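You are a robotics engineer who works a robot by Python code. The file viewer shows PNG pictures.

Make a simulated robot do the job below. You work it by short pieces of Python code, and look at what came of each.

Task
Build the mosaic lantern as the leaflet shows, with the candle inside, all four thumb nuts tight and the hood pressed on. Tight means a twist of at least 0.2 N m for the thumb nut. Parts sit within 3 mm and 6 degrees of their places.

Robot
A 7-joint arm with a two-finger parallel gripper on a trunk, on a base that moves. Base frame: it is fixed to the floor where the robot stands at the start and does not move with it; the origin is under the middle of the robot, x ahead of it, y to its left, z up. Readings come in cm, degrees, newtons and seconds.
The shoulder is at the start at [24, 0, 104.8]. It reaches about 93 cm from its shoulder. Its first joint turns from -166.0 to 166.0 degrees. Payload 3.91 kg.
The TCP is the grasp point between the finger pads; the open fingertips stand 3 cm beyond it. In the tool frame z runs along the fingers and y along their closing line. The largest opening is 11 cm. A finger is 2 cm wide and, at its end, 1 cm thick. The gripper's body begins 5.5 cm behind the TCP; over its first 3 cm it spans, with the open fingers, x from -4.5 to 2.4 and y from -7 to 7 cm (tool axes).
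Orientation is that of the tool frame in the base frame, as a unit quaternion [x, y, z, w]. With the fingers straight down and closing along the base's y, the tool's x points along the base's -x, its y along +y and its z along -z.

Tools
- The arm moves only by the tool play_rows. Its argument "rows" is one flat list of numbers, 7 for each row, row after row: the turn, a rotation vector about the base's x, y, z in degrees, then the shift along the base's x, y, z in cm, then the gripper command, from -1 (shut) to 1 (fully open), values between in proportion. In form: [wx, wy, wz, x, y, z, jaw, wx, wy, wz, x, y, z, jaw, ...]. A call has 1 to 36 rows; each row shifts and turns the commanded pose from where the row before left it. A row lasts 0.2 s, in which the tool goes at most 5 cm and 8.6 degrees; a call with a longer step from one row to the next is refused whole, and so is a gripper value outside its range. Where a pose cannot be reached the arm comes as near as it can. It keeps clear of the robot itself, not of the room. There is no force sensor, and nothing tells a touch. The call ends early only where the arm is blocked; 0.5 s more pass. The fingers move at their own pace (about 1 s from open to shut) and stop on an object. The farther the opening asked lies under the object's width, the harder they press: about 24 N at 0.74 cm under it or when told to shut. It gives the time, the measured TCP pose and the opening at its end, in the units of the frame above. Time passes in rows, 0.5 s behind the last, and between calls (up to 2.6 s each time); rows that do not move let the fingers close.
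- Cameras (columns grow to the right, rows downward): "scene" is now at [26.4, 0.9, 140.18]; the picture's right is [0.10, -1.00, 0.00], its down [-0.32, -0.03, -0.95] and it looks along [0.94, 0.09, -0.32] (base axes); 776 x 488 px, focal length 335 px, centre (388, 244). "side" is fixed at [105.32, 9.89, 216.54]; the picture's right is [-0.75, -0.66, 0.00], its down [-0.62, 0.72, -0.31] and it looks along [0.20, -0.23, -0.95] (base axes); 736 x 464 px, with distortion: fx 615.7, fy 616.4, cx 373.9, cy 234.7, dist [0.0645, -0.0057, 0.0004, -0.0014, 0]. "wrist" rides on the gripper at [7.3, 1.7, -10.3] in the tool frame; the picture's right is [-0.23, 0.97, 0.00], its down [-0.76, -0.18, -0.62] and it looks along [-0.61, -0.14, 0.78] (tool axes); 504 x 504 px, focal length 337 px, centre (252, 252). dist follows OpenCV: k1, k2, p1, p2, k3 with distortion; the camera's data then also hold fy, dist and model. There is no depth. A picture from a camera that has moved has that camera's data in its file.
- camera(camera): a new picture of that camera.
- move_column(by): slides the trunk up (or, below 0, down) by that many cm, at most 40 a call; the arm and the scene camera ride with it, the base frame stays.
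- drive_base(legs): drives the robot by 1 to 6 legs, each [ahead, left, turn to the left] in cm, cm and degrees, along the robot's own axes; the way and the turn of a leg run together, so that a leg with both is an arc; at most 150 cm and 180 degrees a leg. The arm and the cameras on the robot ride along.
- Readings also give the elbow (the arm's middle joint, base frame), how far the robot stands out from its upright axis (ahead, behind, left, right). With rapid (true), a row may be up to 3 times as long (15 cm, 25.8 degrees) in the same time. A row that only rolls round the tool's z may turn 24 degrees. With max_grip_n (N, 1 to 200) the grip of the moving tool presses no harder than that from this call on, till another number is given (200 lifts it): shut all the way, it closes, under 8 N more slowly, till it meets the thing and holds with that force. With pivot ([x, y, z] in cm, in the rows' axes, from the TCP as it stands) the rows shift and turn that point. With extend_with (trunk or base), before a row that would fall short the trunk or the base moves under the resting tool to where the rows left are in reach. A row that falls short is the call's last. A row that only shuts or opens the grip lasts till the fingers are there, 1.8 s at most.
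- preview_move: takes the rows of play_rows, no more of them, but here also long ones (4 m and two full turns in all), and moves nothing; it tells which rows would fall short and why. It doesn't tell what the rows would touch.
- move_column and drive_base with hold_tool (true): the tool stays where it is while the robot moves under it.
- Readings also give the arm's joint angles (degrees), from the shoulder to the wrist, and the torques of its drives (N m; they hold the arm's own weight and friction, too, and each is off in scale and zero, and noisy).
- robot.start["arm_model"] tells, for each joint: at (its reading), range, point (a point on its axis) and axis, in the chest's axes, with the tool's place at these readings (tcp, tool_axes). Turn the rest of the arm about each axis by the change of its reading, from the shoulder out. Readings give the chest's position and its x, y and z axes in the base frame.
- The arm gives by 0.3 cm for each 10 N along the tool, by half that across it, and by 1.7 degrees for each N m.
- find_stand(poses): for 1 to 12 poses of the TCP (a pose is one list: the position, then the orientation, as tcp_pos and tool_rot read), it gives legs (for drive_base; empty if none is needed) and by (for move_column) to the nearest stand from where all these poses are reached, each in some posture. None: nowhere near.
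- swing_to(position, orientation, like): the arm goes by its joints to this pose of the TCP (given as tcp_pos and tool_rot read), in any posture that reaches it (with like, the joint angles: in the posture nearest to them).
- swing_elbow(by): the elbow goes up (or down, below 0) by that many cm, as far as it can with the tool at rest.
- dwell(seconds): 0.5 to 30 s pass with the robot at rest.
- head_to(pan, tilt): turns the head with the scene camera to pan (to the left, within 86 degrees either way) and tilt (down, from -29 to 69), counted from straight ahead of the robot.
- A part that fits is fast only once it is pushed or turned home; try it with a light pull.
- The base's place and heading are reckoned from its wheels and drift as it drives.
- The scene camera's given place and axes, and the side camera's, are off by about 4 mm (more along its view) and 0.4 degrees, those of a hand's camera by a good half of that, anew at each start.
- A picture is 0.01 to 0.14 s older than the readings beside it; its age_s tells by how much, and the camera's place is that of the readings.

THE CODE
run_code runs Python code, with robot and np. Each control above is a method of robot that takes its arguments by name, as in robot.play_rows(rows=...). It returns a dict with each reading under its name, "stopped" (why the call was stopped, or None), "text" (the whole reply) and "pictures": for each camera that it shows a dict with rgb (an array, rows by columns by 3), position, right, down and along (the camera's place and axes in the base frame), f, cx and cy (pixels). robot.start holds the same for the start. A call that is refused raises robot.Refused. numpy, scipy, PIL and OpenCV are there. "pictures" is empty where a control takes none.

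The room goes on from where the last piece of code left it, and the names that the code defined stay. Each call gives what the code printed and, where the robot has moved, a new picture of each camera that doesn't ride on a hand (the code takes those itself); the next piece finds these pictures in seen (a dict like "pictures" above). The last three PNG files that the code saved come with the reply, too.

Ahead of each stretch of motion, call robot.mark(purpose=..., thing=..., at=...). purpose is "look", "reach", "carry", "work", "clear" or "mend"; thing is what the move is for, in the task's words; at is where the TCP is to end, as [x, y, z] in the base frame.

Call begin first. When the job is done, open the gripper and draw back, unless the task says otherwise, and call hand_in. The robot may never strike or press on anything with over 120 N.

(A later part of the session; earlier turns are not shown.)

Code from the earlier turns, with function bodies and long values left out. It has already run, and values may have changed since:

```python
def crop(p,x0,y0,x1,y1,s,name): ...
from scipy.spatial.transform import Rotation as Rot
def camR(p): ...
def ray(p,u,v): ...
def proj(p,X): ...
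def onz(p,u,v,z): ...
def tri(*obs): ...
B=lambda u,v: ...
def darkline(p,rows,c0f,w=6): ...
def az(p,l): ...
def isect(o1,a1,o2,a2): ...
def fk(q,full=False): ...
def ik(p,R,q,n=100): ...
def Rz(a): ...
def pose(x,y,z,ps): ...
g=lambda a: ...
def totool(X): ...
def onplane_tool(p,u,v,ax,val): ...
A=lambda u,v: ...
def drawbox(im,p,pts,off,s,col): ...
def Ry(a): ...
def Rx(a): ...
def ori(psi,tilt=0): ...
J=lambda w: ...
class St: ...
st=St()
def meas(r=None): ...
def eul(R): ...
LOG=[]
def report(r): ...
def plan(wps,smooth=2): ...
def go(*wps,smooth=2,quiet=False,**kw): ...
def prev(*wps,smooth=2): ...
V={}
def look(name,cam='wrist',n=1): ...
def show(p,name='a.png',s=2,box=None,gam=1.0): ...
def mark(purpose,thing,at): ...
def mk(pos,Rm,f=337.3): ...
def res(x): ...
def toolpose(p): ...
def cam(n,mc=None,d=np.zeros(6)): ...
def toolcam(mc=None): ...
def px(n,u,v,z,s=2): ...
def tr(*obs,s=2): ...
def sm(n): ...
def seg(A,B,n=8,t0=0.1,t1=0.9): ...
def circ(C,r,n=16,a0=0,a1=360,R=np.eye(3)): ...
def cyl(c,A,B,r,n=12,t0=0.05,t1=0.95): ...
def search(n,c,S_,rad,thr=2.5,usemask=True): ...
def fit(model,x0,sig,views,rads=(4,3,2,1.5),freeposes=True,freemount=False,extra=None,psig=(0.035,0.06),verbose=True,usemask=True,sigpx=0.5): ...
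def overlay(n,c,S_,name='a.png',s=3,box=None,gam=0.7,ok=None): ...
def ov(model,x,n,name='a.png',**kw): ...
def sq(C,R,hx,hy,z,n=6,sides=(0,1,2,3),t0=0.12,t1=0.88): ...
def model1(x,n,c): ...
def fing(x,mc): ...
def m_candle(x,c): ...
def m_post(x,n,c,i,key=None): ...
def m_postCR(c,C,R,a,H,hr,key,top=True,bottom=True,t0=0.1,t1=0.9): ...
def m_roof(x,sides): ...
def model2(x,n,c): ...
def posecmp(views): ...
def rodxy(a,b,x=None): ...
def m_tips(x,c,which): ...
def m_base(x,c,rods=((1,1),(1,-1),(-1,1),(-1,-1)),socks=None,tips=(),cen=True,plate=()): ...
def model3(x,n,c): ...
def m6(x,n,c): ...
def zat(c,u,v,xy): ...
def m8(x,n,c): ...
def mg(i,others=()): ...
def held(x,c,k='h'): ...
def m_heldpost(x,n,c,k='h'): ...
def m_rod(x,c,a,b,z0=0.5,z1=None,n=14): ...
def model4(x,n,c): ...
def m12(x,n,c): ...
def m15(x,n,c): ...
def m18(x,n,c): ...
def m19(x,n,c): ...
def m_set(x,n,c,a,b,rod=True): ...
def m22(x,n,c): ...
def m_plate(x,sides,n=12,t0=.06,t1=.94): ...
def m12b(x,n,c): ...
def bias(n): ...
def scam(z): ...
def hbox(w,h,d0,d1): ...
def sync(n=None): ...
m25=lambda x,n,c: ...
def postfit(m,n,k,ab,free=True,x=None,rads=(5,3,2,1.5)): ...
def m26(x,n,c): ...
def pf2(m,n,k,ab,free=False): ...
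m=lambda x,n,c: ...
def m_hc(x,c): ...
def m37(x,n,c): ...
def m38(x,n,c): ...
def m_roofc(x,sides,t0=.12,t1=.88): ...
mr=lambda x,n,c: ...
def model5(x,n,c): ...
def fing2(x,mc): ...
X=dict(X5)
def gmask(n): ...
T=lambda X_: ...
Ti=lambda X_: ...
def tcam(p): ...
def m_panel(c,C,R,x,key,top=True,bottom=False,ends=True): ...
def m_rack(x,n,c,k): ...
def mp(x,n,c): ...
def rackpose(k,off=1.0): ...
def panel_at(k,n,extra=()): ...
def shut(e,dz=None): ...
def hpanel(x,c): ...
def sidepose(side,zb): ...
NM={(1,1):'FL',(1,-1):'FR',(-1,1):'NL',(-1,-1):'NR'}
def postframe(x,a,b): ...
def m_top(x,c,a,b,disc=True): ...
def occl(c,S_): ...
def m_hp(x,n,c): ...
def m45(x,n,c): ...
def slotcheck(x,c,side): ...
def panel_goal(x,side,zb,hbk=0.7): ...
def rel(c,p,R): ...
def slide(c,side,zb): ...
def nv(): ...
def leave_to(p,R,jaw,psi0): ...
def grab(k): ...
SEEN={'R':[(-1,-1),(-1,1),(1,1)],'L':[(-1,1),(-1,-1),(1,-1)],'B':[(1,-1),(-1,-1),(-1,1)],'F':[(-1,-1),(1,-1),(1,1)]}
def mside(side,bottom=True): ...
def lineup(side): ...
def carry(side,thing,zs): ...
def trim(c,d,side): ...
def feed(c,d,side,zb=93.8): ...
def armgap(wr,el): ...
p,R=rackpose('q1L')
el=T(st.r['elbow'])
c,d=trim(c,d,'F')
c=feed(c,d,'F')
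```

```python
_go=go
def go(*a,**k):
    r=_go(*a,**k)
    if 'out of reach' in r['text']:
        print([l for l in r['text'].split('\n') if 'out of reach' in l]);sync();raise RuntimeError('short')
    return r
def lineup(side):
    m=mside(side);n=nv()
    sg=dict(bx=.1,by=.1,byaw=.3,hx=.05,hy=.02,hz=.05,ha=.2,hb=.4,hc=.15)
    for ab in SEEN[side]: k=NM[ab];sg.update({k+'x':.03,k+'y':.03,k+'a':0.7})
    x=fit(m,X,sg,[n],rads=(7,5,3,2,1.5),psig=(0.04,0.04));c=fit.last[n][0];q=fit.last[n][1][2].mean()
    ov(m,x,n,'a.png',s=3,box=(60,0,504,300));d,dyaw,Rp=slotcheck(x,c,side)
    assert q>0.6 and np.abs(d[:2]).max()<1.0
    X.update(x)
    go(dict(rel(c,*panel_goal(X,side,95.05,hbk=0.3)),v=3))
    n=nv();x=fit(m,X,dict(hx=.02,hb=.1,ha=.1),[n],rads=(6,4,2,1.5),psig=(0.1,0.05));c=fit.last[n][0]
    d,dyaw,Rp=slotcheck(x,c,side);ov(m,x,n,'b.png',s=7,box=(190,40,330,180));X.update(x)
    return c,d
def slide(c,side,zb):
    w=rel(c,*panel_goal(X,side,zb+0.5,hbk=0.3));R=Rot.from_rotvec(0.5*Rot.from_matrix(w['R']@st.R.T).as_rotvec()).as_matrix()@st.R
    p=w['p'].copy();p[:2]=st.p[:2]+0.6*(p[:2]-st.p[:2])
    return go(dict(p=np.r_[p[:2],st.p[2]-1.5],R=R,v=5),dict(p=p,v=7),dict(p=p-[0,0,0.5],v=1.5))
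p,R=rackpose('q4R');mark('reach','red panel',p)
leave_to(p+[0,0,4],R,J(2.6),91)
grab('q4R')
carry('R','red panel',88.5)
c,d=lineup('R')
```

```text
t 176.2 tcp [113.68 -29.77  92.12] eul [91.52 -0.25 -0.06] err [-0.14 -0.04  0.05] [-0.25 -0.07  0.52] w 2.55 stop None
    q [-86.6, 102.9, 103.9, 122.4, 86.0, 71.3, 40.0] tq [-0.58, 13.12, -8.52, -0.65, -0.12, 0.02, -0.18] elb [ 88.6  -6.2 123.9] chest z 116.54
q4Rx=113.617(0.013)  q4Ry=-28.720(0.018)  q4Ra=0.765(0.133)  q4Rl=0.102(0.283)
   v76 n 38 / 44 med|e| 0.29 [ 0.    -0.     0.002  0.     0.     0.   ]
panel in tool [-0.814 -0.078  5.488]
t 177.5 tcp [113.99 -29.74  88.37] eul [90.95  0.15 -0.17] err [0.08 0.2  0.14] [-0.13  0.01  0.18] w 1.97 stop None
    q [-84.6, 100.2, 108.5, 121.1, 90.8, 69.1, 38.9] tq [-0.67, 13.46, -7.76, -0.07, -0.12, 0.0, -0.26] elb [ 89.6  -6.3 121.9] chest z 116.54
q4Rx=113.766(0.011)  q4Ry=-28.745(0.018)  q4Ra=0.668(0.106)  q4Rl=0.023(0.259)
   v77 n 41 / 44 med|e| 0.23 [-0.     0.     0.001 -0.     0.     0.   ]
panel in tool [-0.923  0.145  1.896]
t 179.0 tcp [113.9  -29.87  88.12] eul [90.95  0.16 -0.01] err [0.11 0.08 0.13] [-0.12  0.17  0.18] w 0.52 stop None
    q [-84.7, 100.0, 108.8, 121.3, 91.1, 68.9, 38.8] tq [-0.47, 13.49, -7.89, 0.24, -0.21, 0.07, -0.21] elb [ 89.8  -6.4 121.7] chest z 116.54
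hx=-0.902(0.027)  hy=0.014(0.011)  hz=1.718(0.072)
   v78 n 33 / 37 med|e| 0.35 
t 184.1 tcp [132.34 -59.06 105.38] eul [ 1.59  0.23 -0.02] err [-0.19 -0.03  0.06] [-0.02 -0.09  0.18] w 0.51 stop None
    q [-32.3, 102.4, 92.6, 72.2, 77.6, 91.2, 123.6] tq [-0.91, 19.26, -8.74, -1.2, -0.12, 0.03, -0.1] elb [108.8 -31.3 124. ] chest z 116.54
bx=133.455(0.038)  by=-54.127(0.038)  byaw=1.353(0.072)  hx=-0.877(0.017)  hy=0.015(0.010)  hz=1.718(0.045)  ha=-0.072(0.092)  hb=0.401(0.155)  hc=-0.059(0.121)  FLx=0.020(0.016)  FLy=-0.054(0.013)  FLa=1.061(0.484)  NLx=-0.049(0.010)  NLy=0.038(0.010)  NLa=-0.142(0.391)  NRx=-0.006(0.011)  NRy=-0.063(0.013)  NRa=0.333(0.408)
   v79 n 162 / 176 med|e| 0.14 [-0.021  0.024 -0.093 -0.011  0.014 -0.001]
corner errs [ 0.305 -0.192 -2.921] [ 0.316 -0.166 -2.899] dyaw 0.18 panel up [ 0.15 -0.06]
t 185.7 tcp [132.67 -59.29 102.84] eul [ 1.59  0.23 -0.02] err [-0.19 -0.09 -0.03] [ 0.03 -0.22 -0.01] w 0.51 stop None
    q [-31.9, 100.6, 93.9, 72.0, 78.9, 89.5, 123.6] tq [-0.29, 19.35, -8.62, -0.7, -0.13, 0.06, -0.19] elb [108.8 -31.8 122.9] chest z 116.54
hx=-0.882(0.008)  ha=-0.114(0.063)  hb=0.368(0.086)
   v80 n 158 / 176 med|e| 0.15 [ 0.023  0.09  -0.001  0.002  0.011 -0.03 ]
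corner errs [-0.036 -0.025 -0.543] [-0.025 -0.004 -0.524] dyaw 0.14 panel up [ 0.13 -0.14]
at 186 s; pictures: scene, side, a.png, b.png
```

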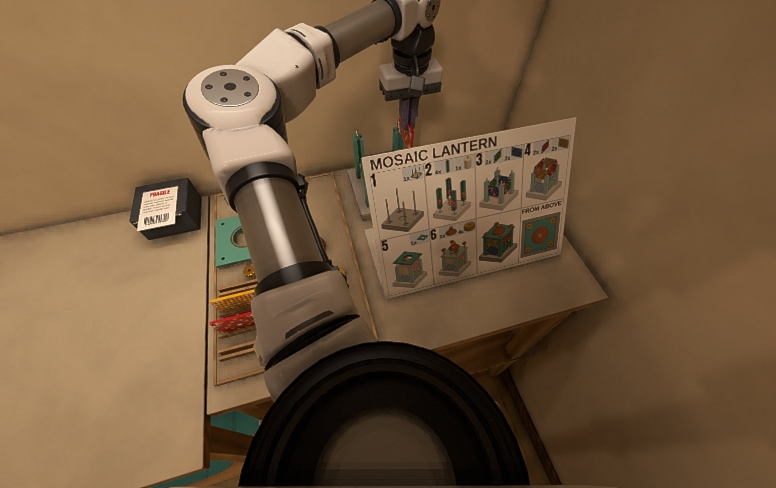

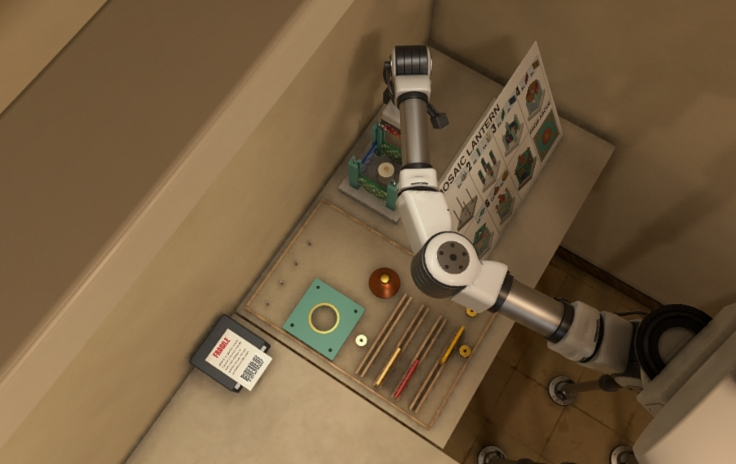

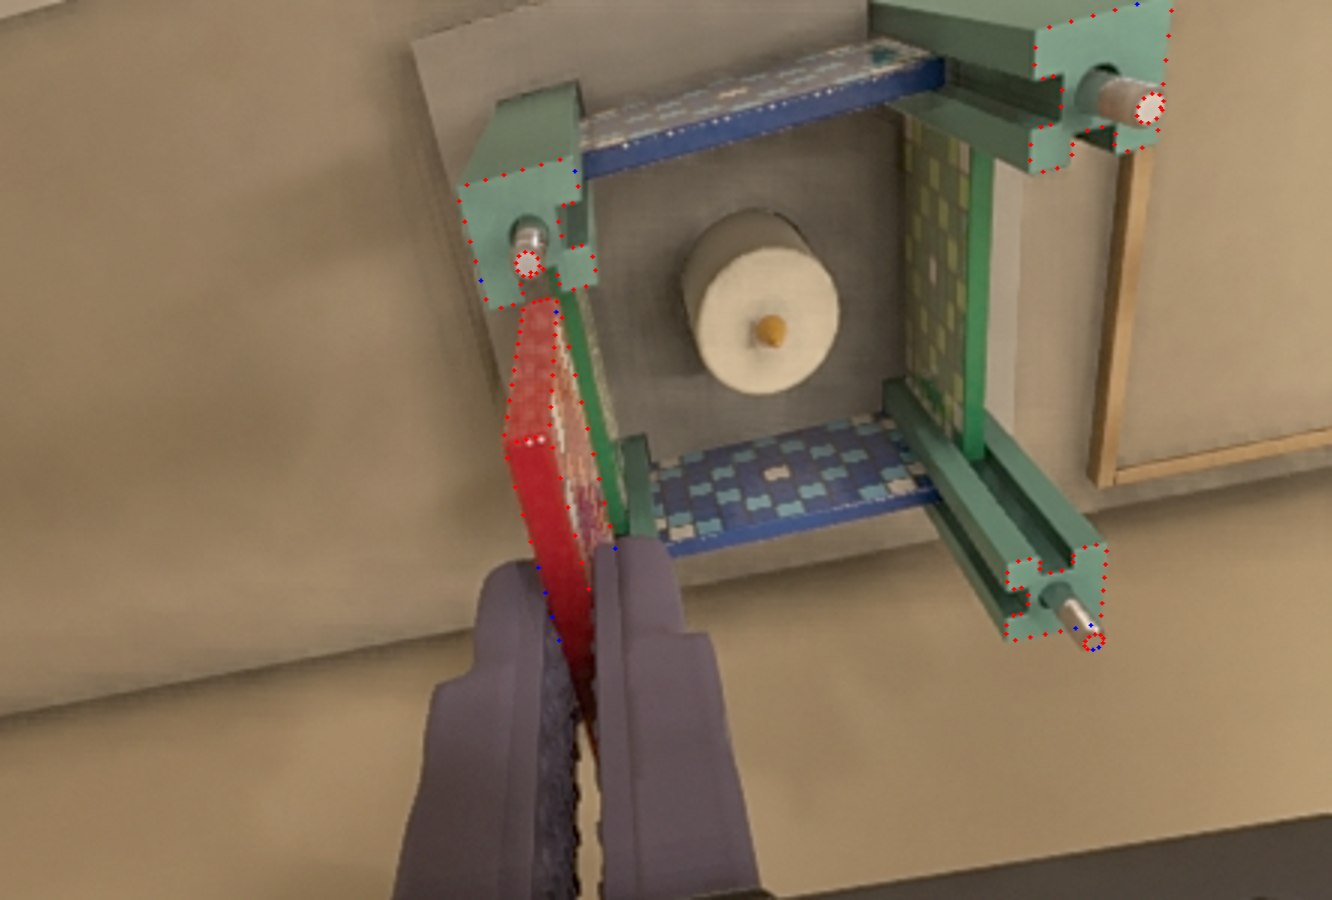

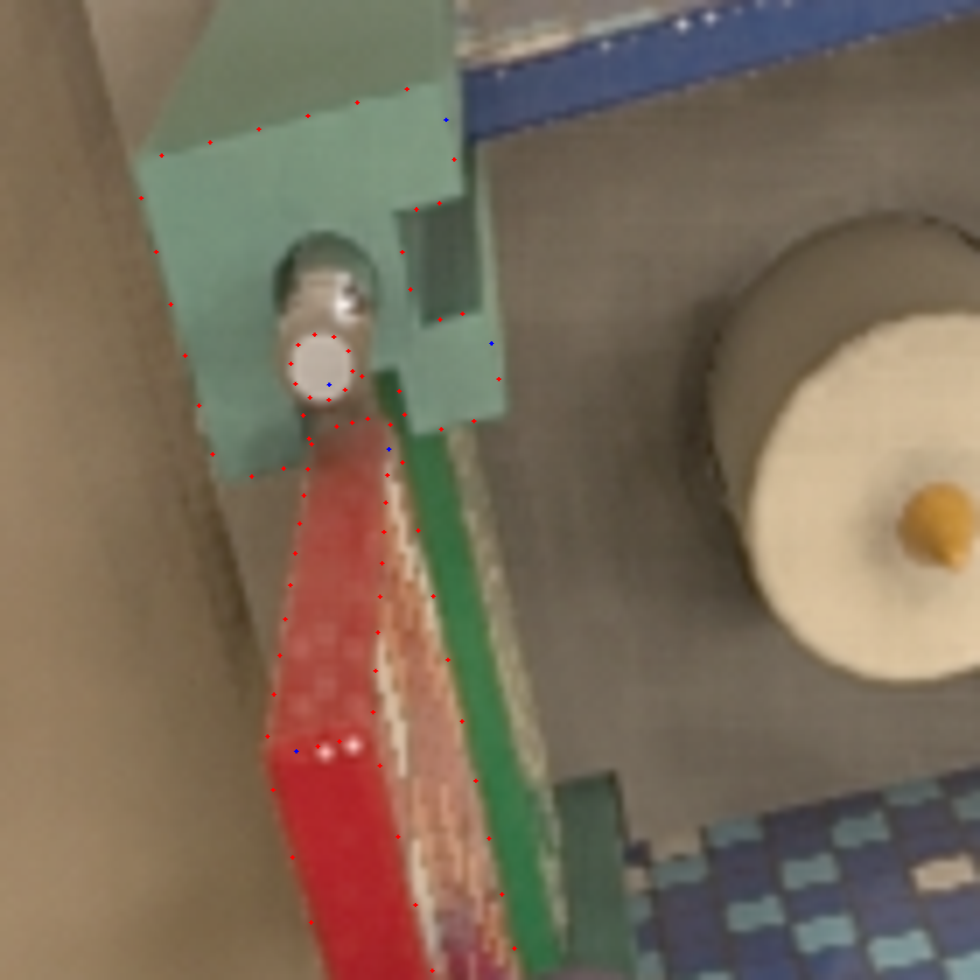

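```python
c=feed(c,d,'R');slide(c,'R',88.5);show(V[nv()],'c.png',2.5,(0,0,504,350),0.7)
p,R=rackpose('q2L');mark('reach','red panel',p)
leave_to(p+[0,0,4],R,J(2.6),1.5)
grab('q2L')
carry('L','red panel',88.5)
c,d=lineup('L')
```

```text
t 187.1 tcp [132.77 -59.17 101.51] eul [ 1.59  0.34 -0.03] err [-0.07  0.04 -0.03] [ 0.02 -0.34 -0.01] w 0.51 stop None
    q [-31.9, 99.6, 94.6, 72.4, 79.7, 88.4, 123.4] tq [-1.5, 19.19, -8.83, -0.53, -0.12, 0.06, -0.11] elb [108.9 -31.9 122.2] chest z 116.54
hx=-0.936(0.016)  hz=1.723(0.048)  ha=-0.157(0.089)  hb=0.812(0.327)
   v81 n 158 / 173 med|e| 0.18 [-0.013 -0.013  0.036  0.003  0.027 -0.061]
corner errs [-0.048  0.007  0.81 ] [-0.037  0.029  0.895] dyaw 0.14 panel up [ 0.57 -0.14]
t 188.8 tcp [132.59 -59.26  96.27] eul [ 1.59  0.23 -0.02] err [-0.24 -0.06 -0.02] [ 0.07 -0.29 -0.09] w 0.51 stop None
    q [-32.0, 95.7, 97.4, 73.2, 82.5, 84.4, 122.9] tq [-0.35, 19.27, -9.06, -0.62, -0.16, 0.12, -0.16] elb [109.2 -31.3 119.9] chest z 116.54
t 193.7 tcp [104.86 -18.45  92.02] eul [90.63 -0.15  0.17] err [ 0.18  0.23 -0.05] [-0.15  0.17  0.14] w 2.62 stop None
    q [-110.5, 103.4, 103.3, 129.6, 87.7, 71.4, 57.2] tq [-0.63, 12.58, -7.93, -0.18, -0.15, 0.06, -0.23] elb [ 74.1  -2.9 124. ] chest z 116.39
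q2Lx=104.620(0.014)  q2Ly=-17.613(0.018)  q2La=0.156(0.150)  q2Ll=0.493(0.332)
   v83 n 41 / 44 med|e| 0.53 [ 0.    -0.     0.002  0.    -0.     0.   ]
panel in tool [-0.739  0.139  5.592]
t 195.5 tcp [104.55 -18.92  88.29] eul [90.54 -0.33 -0.14] err [0.01 0.04 0.16] [-0.44  0.09  0.19] w 2.46 stop None
    q [-109.3, 100.5, 108.7, 129.4, 93.6, 68.7, 55.2] tq [-0.57, 12.2, -7.97, 0.69, -0.13, 0.03, -0.12] elb [ 74.9  -2.8 121.7] chest z 116.39
q2Lx=104.526(0.011)  q2Ly=-17.699(0.018)  q2La=0.517(0.120)  q2Ll=0.373(0.248)
   v84 n 39 / 44 med|e| 0.32 [ 0.     0.     0.001 -0.    -0.    -0.   ]
panel in tool [-0.962 -0.073  1.504]
t 196.7 tcp [104.65 -18.9   88.39] eul [90.63  0.1   0.24] err [0.01 0.06 0.11] [-0.01  0.47  0.27] w 0.52 stop None
    q [-108.8, 100.6, 108.6, 129.1, 93.2, 69.1, 55.1] tq [-0.76, 12.12, -6.92, 0.63, -0.25, 0.16, -0.19] elb [ 75.1  -3.1 121.9] chest z 116.4
hx=-0.993(0.028)  hy=0.048(0.010)  hz=1.674(0.073)
   v85 n 32 / 37 med|e| 0.27 
t 201.3 tcp [132.43 -49.04 105.  ] eul [ 0.45  0.09 -0.35] err [ 0.1   0.16 -0.28] [-0.35  0.05 -0.22] w 0.52 stop None
    q [-45.2, 102.8, 91.5, 79.4, 77.1, 90.5, 130.3] tq [-0.48, 18.85, -9.45, -0.93, -0.2, 0.19, -0.21] elb [106.1 -24.2 124.4] chest z 116.39
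bx=133.426(0.038)  by=-54.111(0.039)  byaw=1.238(0.081)  hx=-0.985(0.017)  hy=0.038(0.010)  hz=1.662(0.045)  ha=0.014(0.092)  hb=-0.029(0.157)  hc=-0.062(0.123)  FRx=0.022(0.017)  FRy=-0.007(0.016)  FRa=-0.460(0.522)  NLx=-0.055(0.012)  NLy=0.026(0.012)  NLa=0.070(0.388)  NRx=0.007(0.012)  NRy=-0.053(0.013)  NRa=0.171(0.422)
   v86 n 166 / 176 med|e| 0.13 [ 0.005 -0.003  0.053 -0.01   0.001  0.002]
corner errs [-0.195 -0.044 -2.78 ] [-0.122 -0.027 -2.805] dyaw 0.10 panel up [-0.17  0.36]
t 202.7 tcp [132.13 -49.27 102.77] eul [ 0.57 -0.2   0.36] err [-0.06  0.02 -0.17] [-0.    0.2  -0.22] w 0.52 stop None
    q [-44.9, 101.2, 93.1, 80.1, 78.4, 89.3, 129.5] tq [-1.4, 18.55, -9.35, -0.88, -0.17, 0.08, -0.11] elb [106.6 -24.1 123.4] chest z 116.39
hx=-0.977(0.010)  ha=-0.013(0.061)  hb=0.016(0.093)
   v87 n 162 / 176 med|e| 0.21 [ 0.078 -0.046 -0.004 -0.012  0.004 -0.028]
corner errs [ 0.022  0.101 -0.502] [ 0.095  0.112 -0.473] dyaw 0.07 panel up [ 0.2  -0.37]
at 203 s; pictures: scene, side, c.png, a.png, b.png
```

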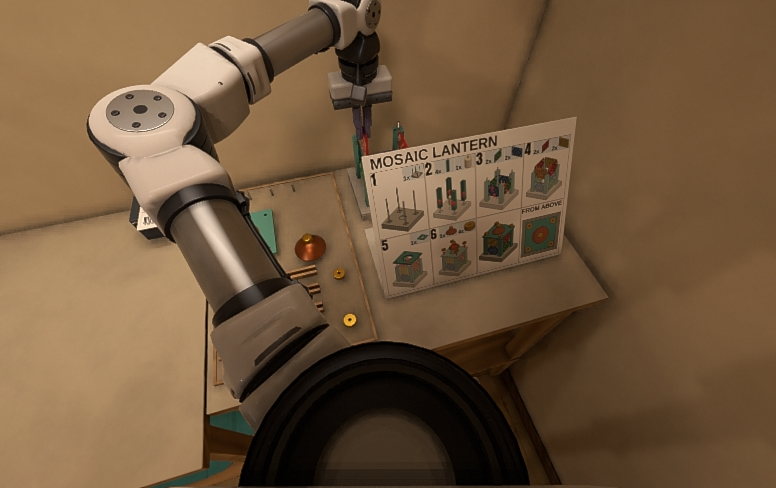

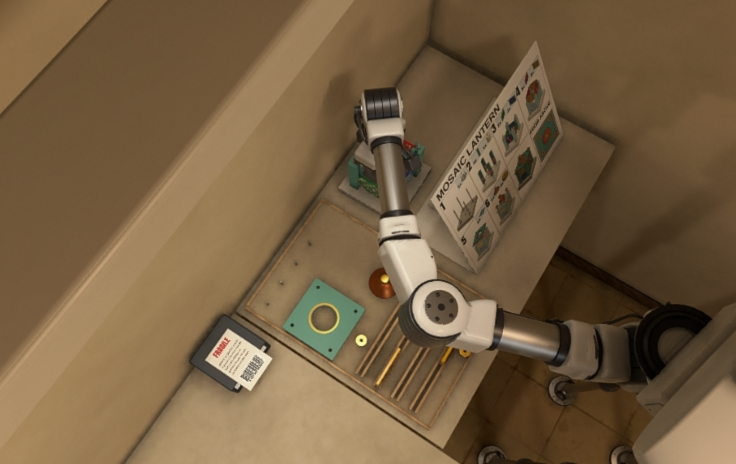

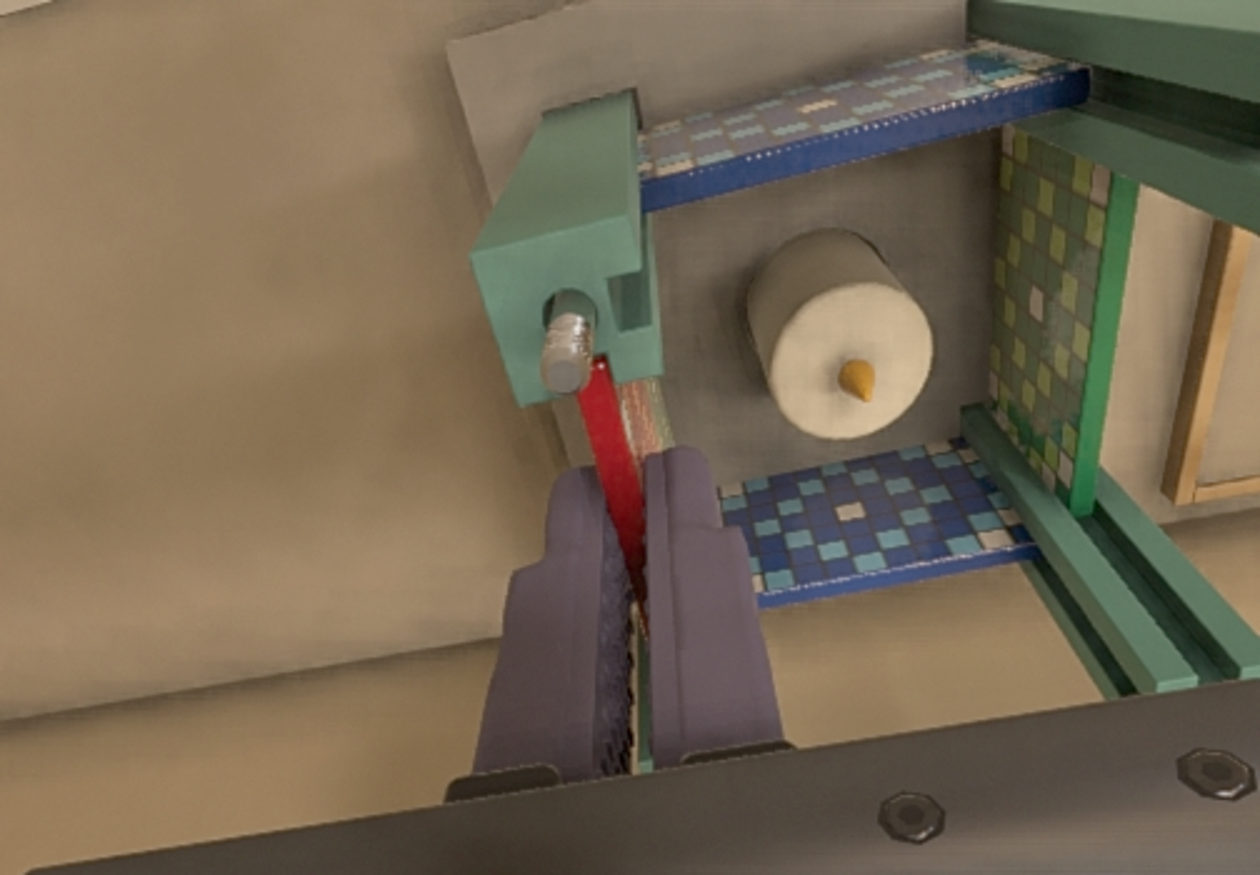

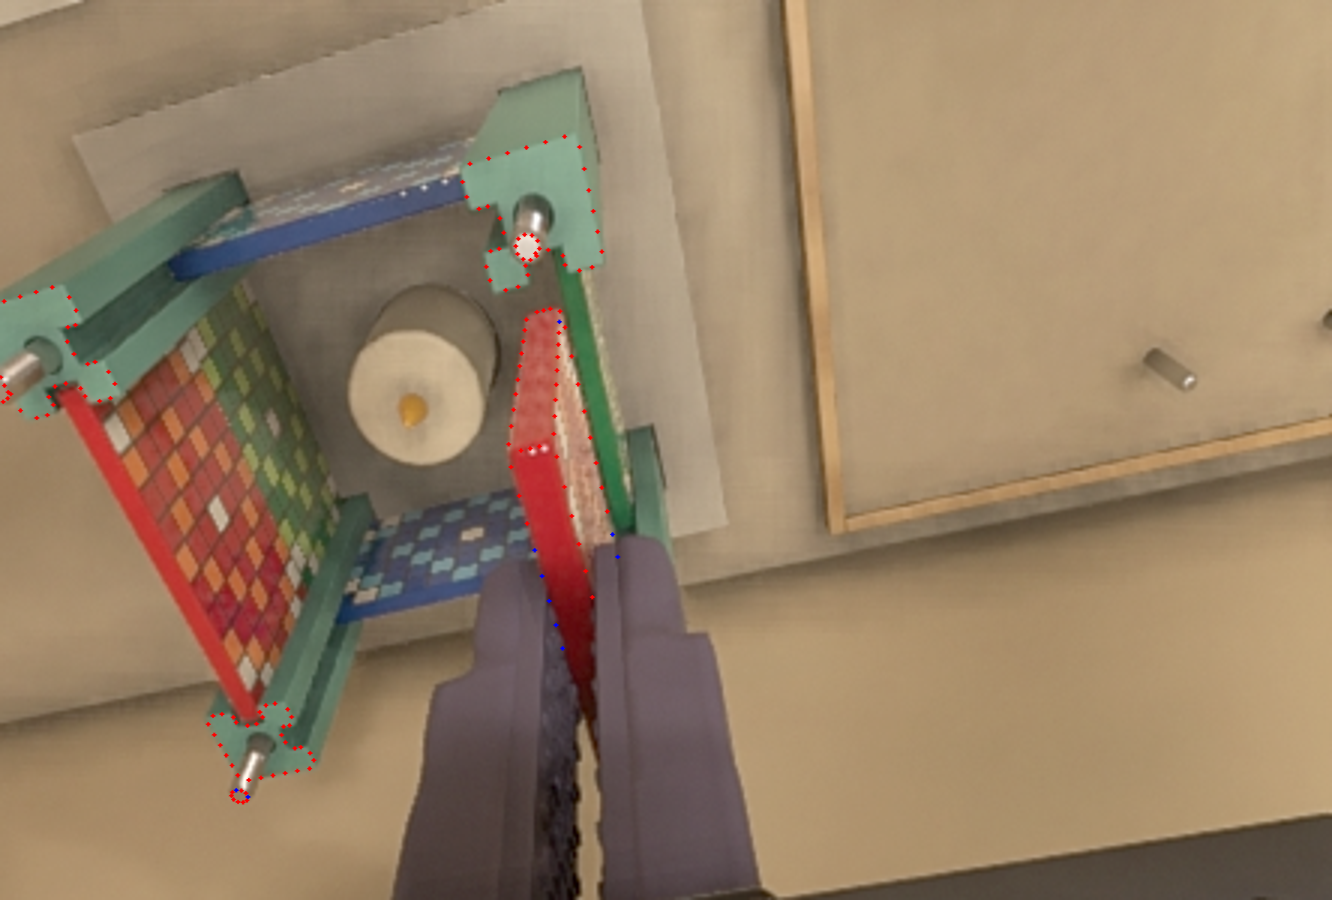

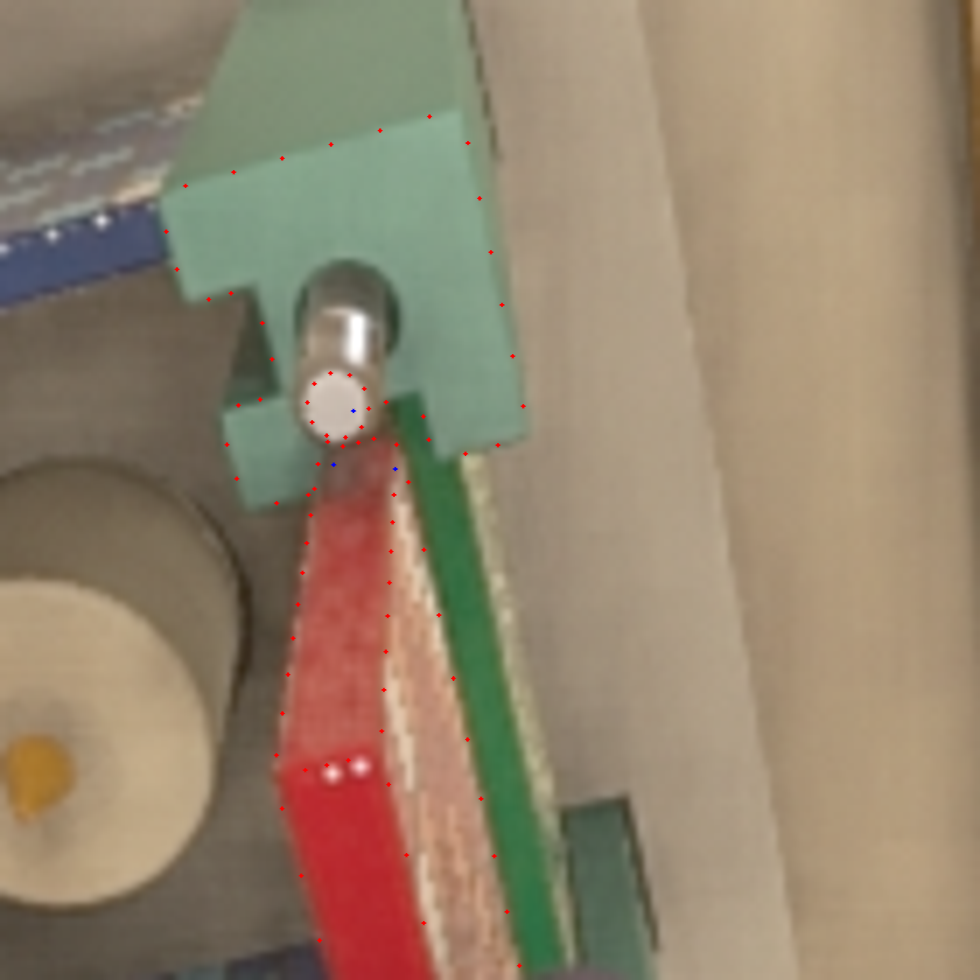

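```python
c,d=trim(c,d,'L');c=feed(c,d,'L');slide(c,'L',88.5);show(V[nv()],'c.png',2.5,(0,0,504,350),0.7)
p,R=rackpose('q3L');mark('reach','yellow panel',p)
leave_to(p+[0,0,4],R,J(2.6),1.0)
grab('q3L')
carry('B','yellow panel',88.5)
c,d=lineup('B')
```

```text
t 203.4 tcp [132.38 -49.22 102.69] eul [ 0.57 -0.2   0.36] err [ 0.14 -0.01 -0.06] [-0.    0.2  -0.22] w 0.52 stop None
    q [-45.0, 101.1, 93.1, 80.1, 78.5, 89.2, 129.7] tq [-0.62, 18.5, -9.13, -1.3, -0.07, 0.04, -0.14] elb [106.6 -24.3 123. ] chest z 116.39

   v88 n 160 / 176 med|e| 0.19 [-0.008  0.008 -0.008 -0.004  0.013 -0.027]
corner errs [-0.024 -0.023 -0.362] [ 0.049 -0.011 -0.336] dyaw 0.08 panel up [ 0.17 -0.36]
t 204.6 tcp [132.26 -49.27 101.5 ] eul [ 0.56 -0.1   0.24] err [ 0.01 -0.05 -0.11] [-0.12  0.09 -0.22] w 0.52 stop None
    q [-45.1, 100.3, 93.8, 80.6, 79.2, 88.3, 129.4] tq [-0.38, 18.29, -9.25, -0.98, -0.09, 0.21, -0.13] elb [106.7 -23.7 122.6] chest z 116.39
hx=-1.019(0.017)  hz=1.637(0.051)  ha=-0.062(0.088)  hb=0.670(0.328)
   v89 n 162 / 173 med|e| 0.19 [ 0.005  0.014  0.026 -0.007  0.01  -0.035]
corner errs [ 0.053 -0.     0.704] [0.128 0.012 0.833] dyaw 0.08 panel up [ 0.86 -0.34]
t 206.3 tcp [132.4  -49.08  96.36] eul [ 0.68 -0.    0.  ] err [0.13 0.11 0.06] [-0.21  0.09 -0.16] w 0.52 stop None
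    q [-45.0, 96.5, 96.9, 81.2, 82.5, 84.2, 128.8] tq [0.05, 16.26, -7.31, -0.74, -0.17, 0.1, -0.12] elb [107.  -23.7 120.3] chest z 116.41
t 211.1 tcp [109.21 -18.64  92.11] eul [90.46 -0.17 -0.15] err [0.06 0.03 0.04] [-0.17 -0.15 -0.33] w 2.63 stop None
    q [-104.1, 102.0, 103.0, 123.0, 86.7, 72.6, 57.3] tq [-0.32, 13.44, -8.09, -0.18, -0.08, 0.07, -0.22] elb [ 78.2  -3.3 123.1] chest z 116.39
q3Lx=109.150(0.012)  q3Ly=-17.635(0.018)  q3La=0.608(0.136)  q3Ll=-1.123(0.348)
   v91 n 42 / 44 med|e| 0.49 [-0.    -0.     0.002  0.    -0.     0.   ]
panel in tool [-0.89   0.021  5.646]
t 213.2 tcp [109.27 -18.8   88.21] eul [91.11 -0.07  0.09] err [ 0.09 -0.    0.13] [-0.19 -0.04 -0.  ] w 2.0 stop None
    q [-102.5, 99.0, 108.0, 122.0, 91.7, 69.9, 55.5] tq [-0.45, 13.19, -8.2, 0.08, -0.18, 0.11, -0.17] elb [ 79.2  -3.4 121.1] chest z 116.39
q3Lx=109.127(0.011)  q3Ly=-17.575(0.019)  q3La=0.290(0.110)  q3Ll=-1.024(0.298)
   v92 n 38 / 44 med|e| 0.27 [ 0. -0.  0. -0. -0.  0.]
panel in tool [-1.069  0.017  1.544]
t 214.9 tcp [109.12 -18.83  88.3 ] eul [90.95 -0.07  0.09] err [-0.07 -0.03  0.12] [-0.19 -0.04 -0.16] w 0.55 stop None
    q [-102.6, 99.2, 107.8, 122.1, 91.5, 70.0, 55.6] tq [-0.78, 13.28, -8.55, 0.66, -0.21, 0.12, -0.21] elb [ 79.2  -3.1 121.1] chest z 116.39
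hx=-1.042(0.029)  hy=0.045(0.011)  hz=1.735(0.075)
   v93 n 32 / 37 med|e| 0.56 
t 219.4 tcp [138.71 -55.05 105.45] eul [91.43  0.25  0.06] err [0.18 0.02 0.11] [0.11 0.06 0.23] w 0.54 stop None
    q [-27.8, 104.0, 99.6, 54.3, 73.3, 90.7, 48.0] tq [-0.06, 20.82, -6.99, -1.85, -0.2, 0.06, -0.11] elb [108.9 -34.2 124.6] chest z 116.39
bx=133.442(0.038)  by=-54.036(0.038)  byaw=1.330(0.074)  hx=-0.999(0.017)  hy=0.036(0.011)  hz=1.752(0.045)  ha=0.032(0.105)  hb=-0.475(0.164)  hc=-0.015(0.128)  FRx=0.024(0.011)  FRy=-0.016(0.011)  FRa=-0.460(0.380)  NLx=-0.030(0.014)  NLy=0.022(0.015)  NLa=0.013(0.478)  NRx=0.019(0.010)  NRy=-0.047(0.011)  NRa=-0.058(0.407)
   v94 n 160 / 176 med|e| 0.17 [-0.003 -0.012  0.057 -0.002  0.01  -0.001]
corner errs [-0.035 -0.215 -2.915] [-0.011 -0.253 -3.027] dyaw -0.15 panel up [ 0.02 -0.75]
t 221.0 tcp [138.67 -55.15 102.78] eul [90.79 -0.15  0.17] err [ 0.18  0.1  -0.05] [ 0.13  0.19 -0.26] w 0.54 stop None
    q [-28.2, 101.9, 100.3, 55.5, 74.1, 88.4, 47.9] tq [-1.22, 21.25, -8.17, -1.52, -0.13, 0.01, -0.2] elb [109.1 -33.8 123.5] chest z 116.39
hx=-0.979(0.008)  ha=0.066(0.064)  hb=-0.399(0.091)
   v95 n 160 / 176 med|e| 0.18 [-0.087  0.087 -0.094  0.008 -0.016  0.066]
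corner errs [ 0.031  0.031 -0.29 ] [-0.031 -0.009 -0.326] dyaw 0.42 panel up [ 0.1  -0.23]
at 221 s; pictures: scene, side, c.png, a.png, b.png
```

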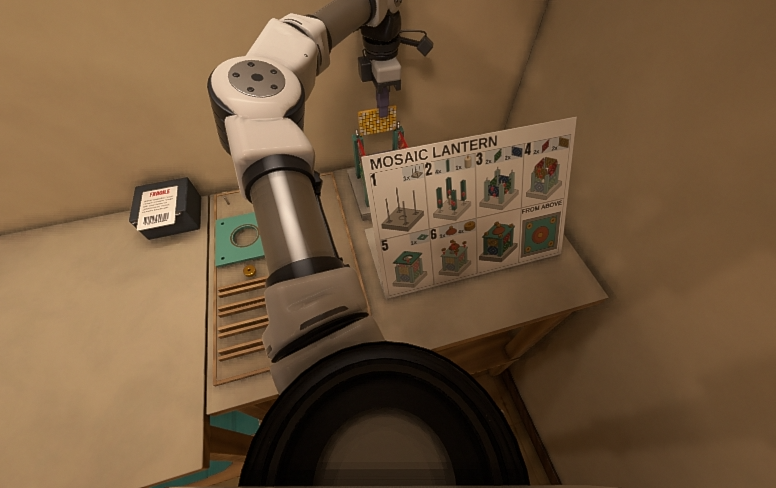

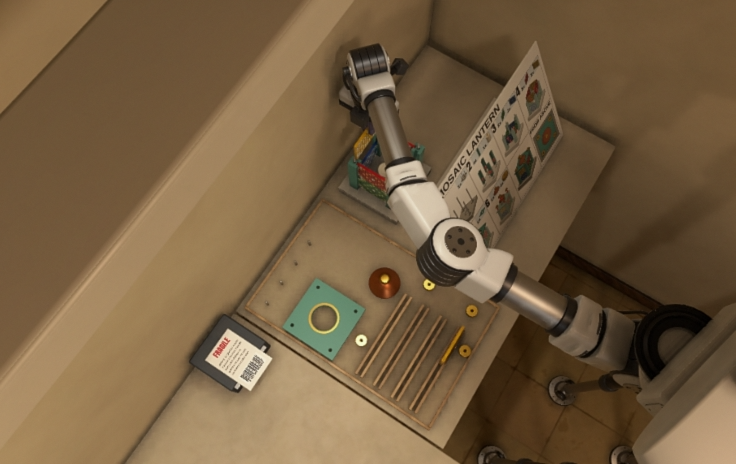

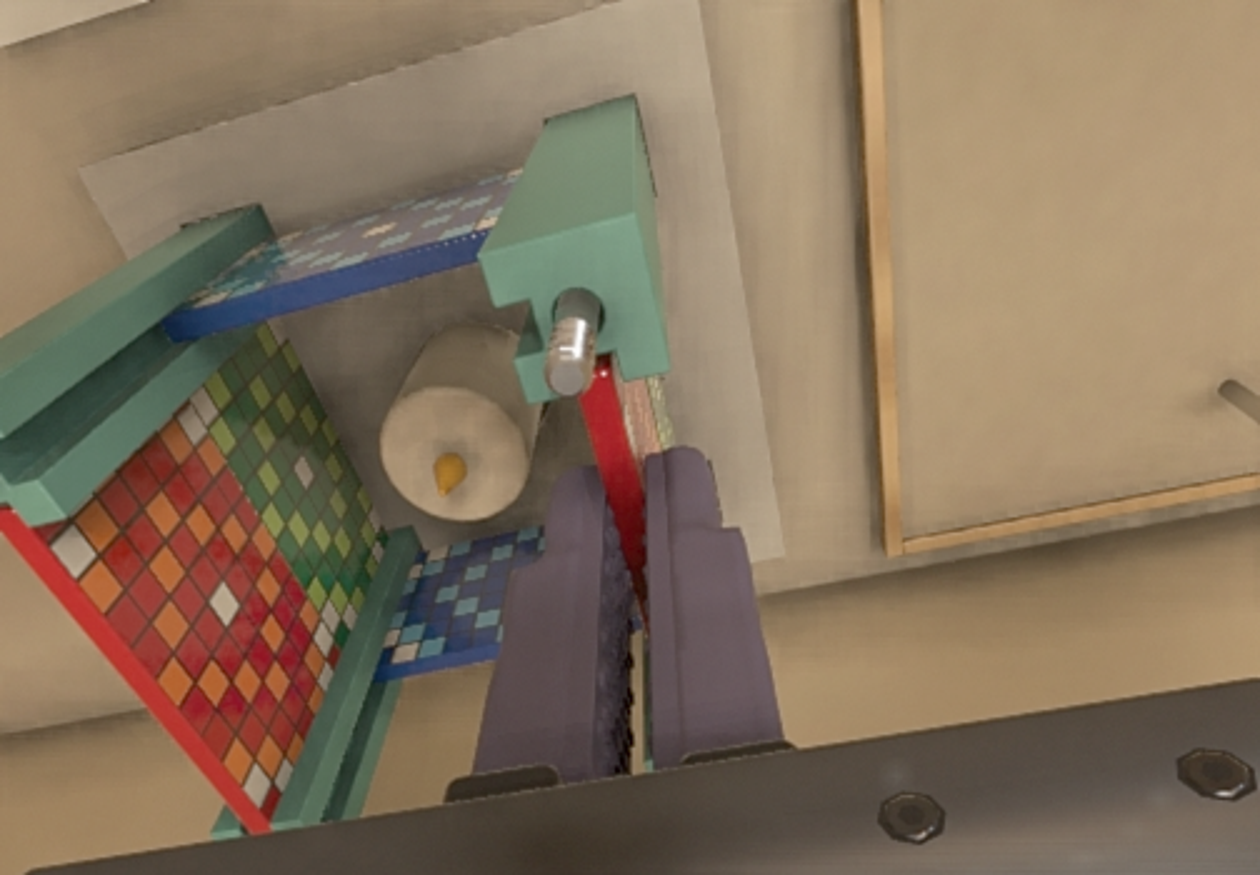

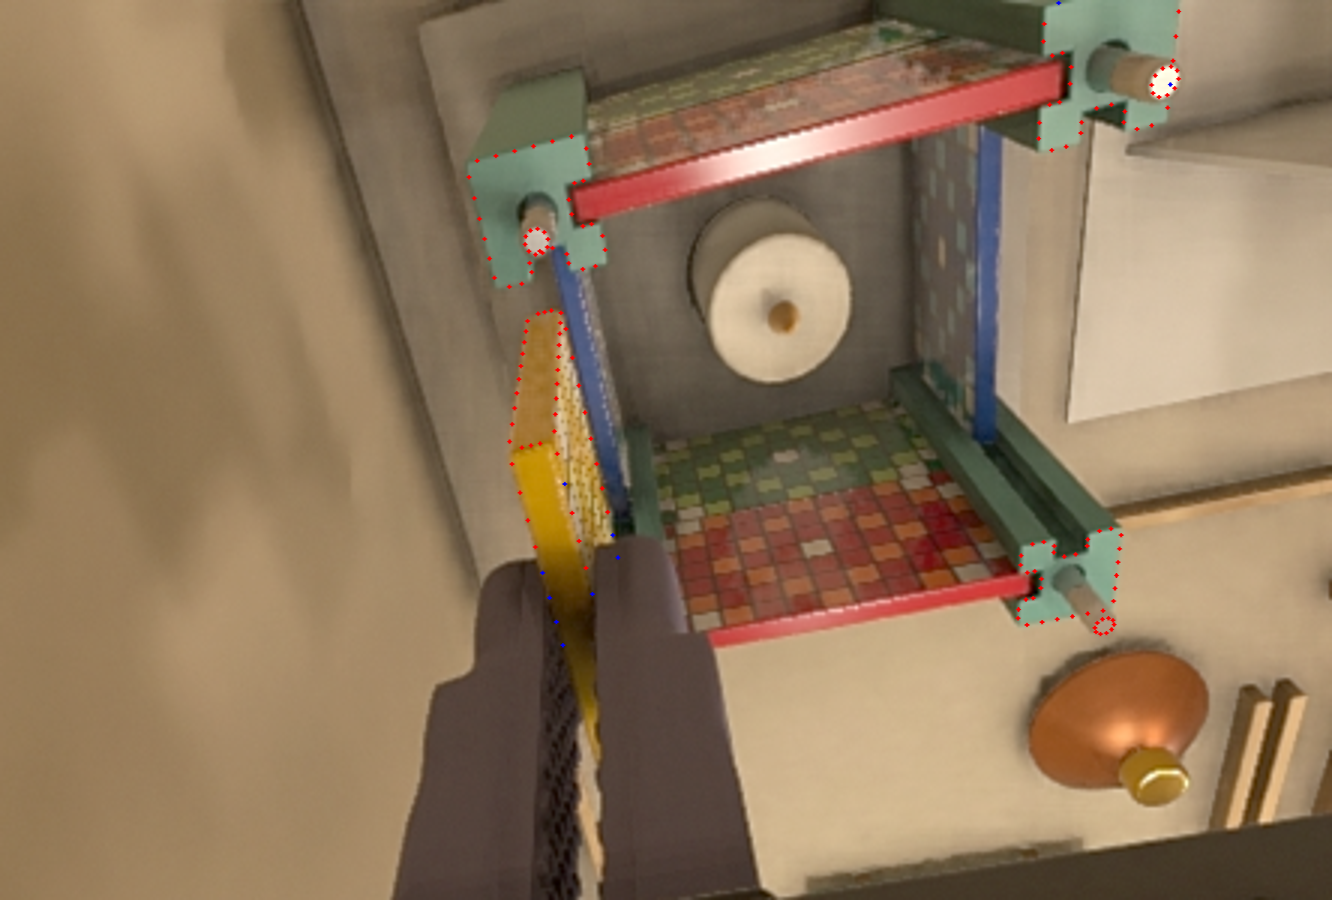

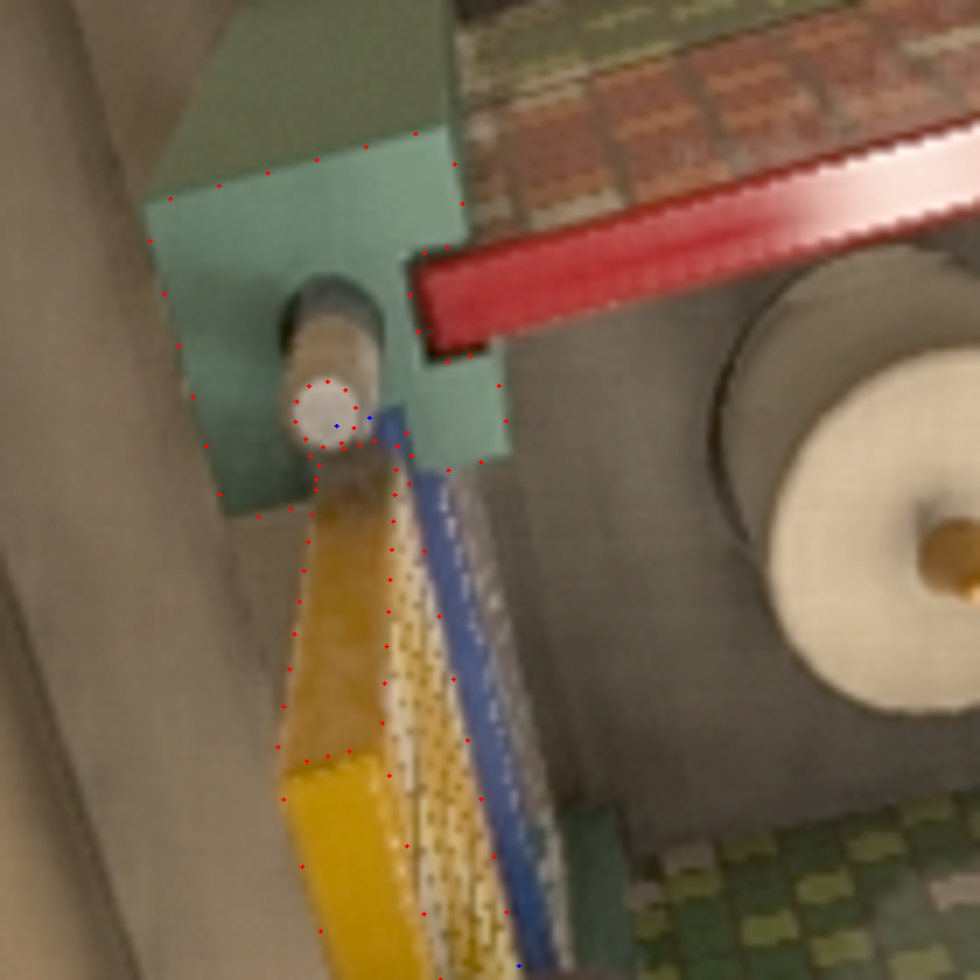

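```python
c=feed(c,d,'B');slide(c,'B',88.5);show(V[nv()],'c.png',2.5,(0,0,504,350),0.7)
p,R=rackpose('q1R')
prev(dict(p=[st.p[0],st.p[1],103],v=12),dict(p=[134,-49,104],v=18),dict(p=[124,-38,103.5],v=20),dict(p=p+[0,0,5.5],R=R,v=20),dict(p=p+[0,0,4],v=4),dict(p=p,v=6),dict(p=p+[0,0,3],v=8),dict(p=p+[3,0,7],v=16))
```

```text
t 222.2 tcp [138.75 -55.24 101.61] eul [90.79 -0.15  0.17] err [ 0.26  0.   -0.11] [ 0.13  0.19 -0.26] w 0.54 stop None
    q [-28.2, 101.2, 100.7, 55.8, 74.6, 87.6, 47.8] tq [-0.93, 21.54, -7.52, -0.98, -0.1, 0.03, -0.18] elb [109.2 -33.9 122.8] chest z 116.39
hx=-0.992(0.016)  hz=1.776(0.049)  ha=0.071(0.090)  hb=-0.132(0.326)
   v96 n 156 / 173 med|e| 0.18 [ 0.125 -0.12  -0.004  0.016 -0.017  0.045]
corner errs [0.003 0.046 0.793] [-0.053  0.006  0.807] dyaw 0.38 panel up [0.19 0.1 ]
t 223.8 tcp [138.63 -55.09  96.41] eul [91.43 -0.24  0.1 ] err [0.17 0.15 0.01] [-0.01  0.23  0.19] w 0.54 stop None
    q [-28.5, 97.3, 102.6, 57.0, 76.7, 83.5, 46.7] tq [-0.51, 21.26, -7.91, -2.09, -0.23, 0.15, -0.2] elb [109.7 -33.6 120.3] chest z 116.39
26 every row is in reach
at 224 s; pictures: scene, side, c.png
```

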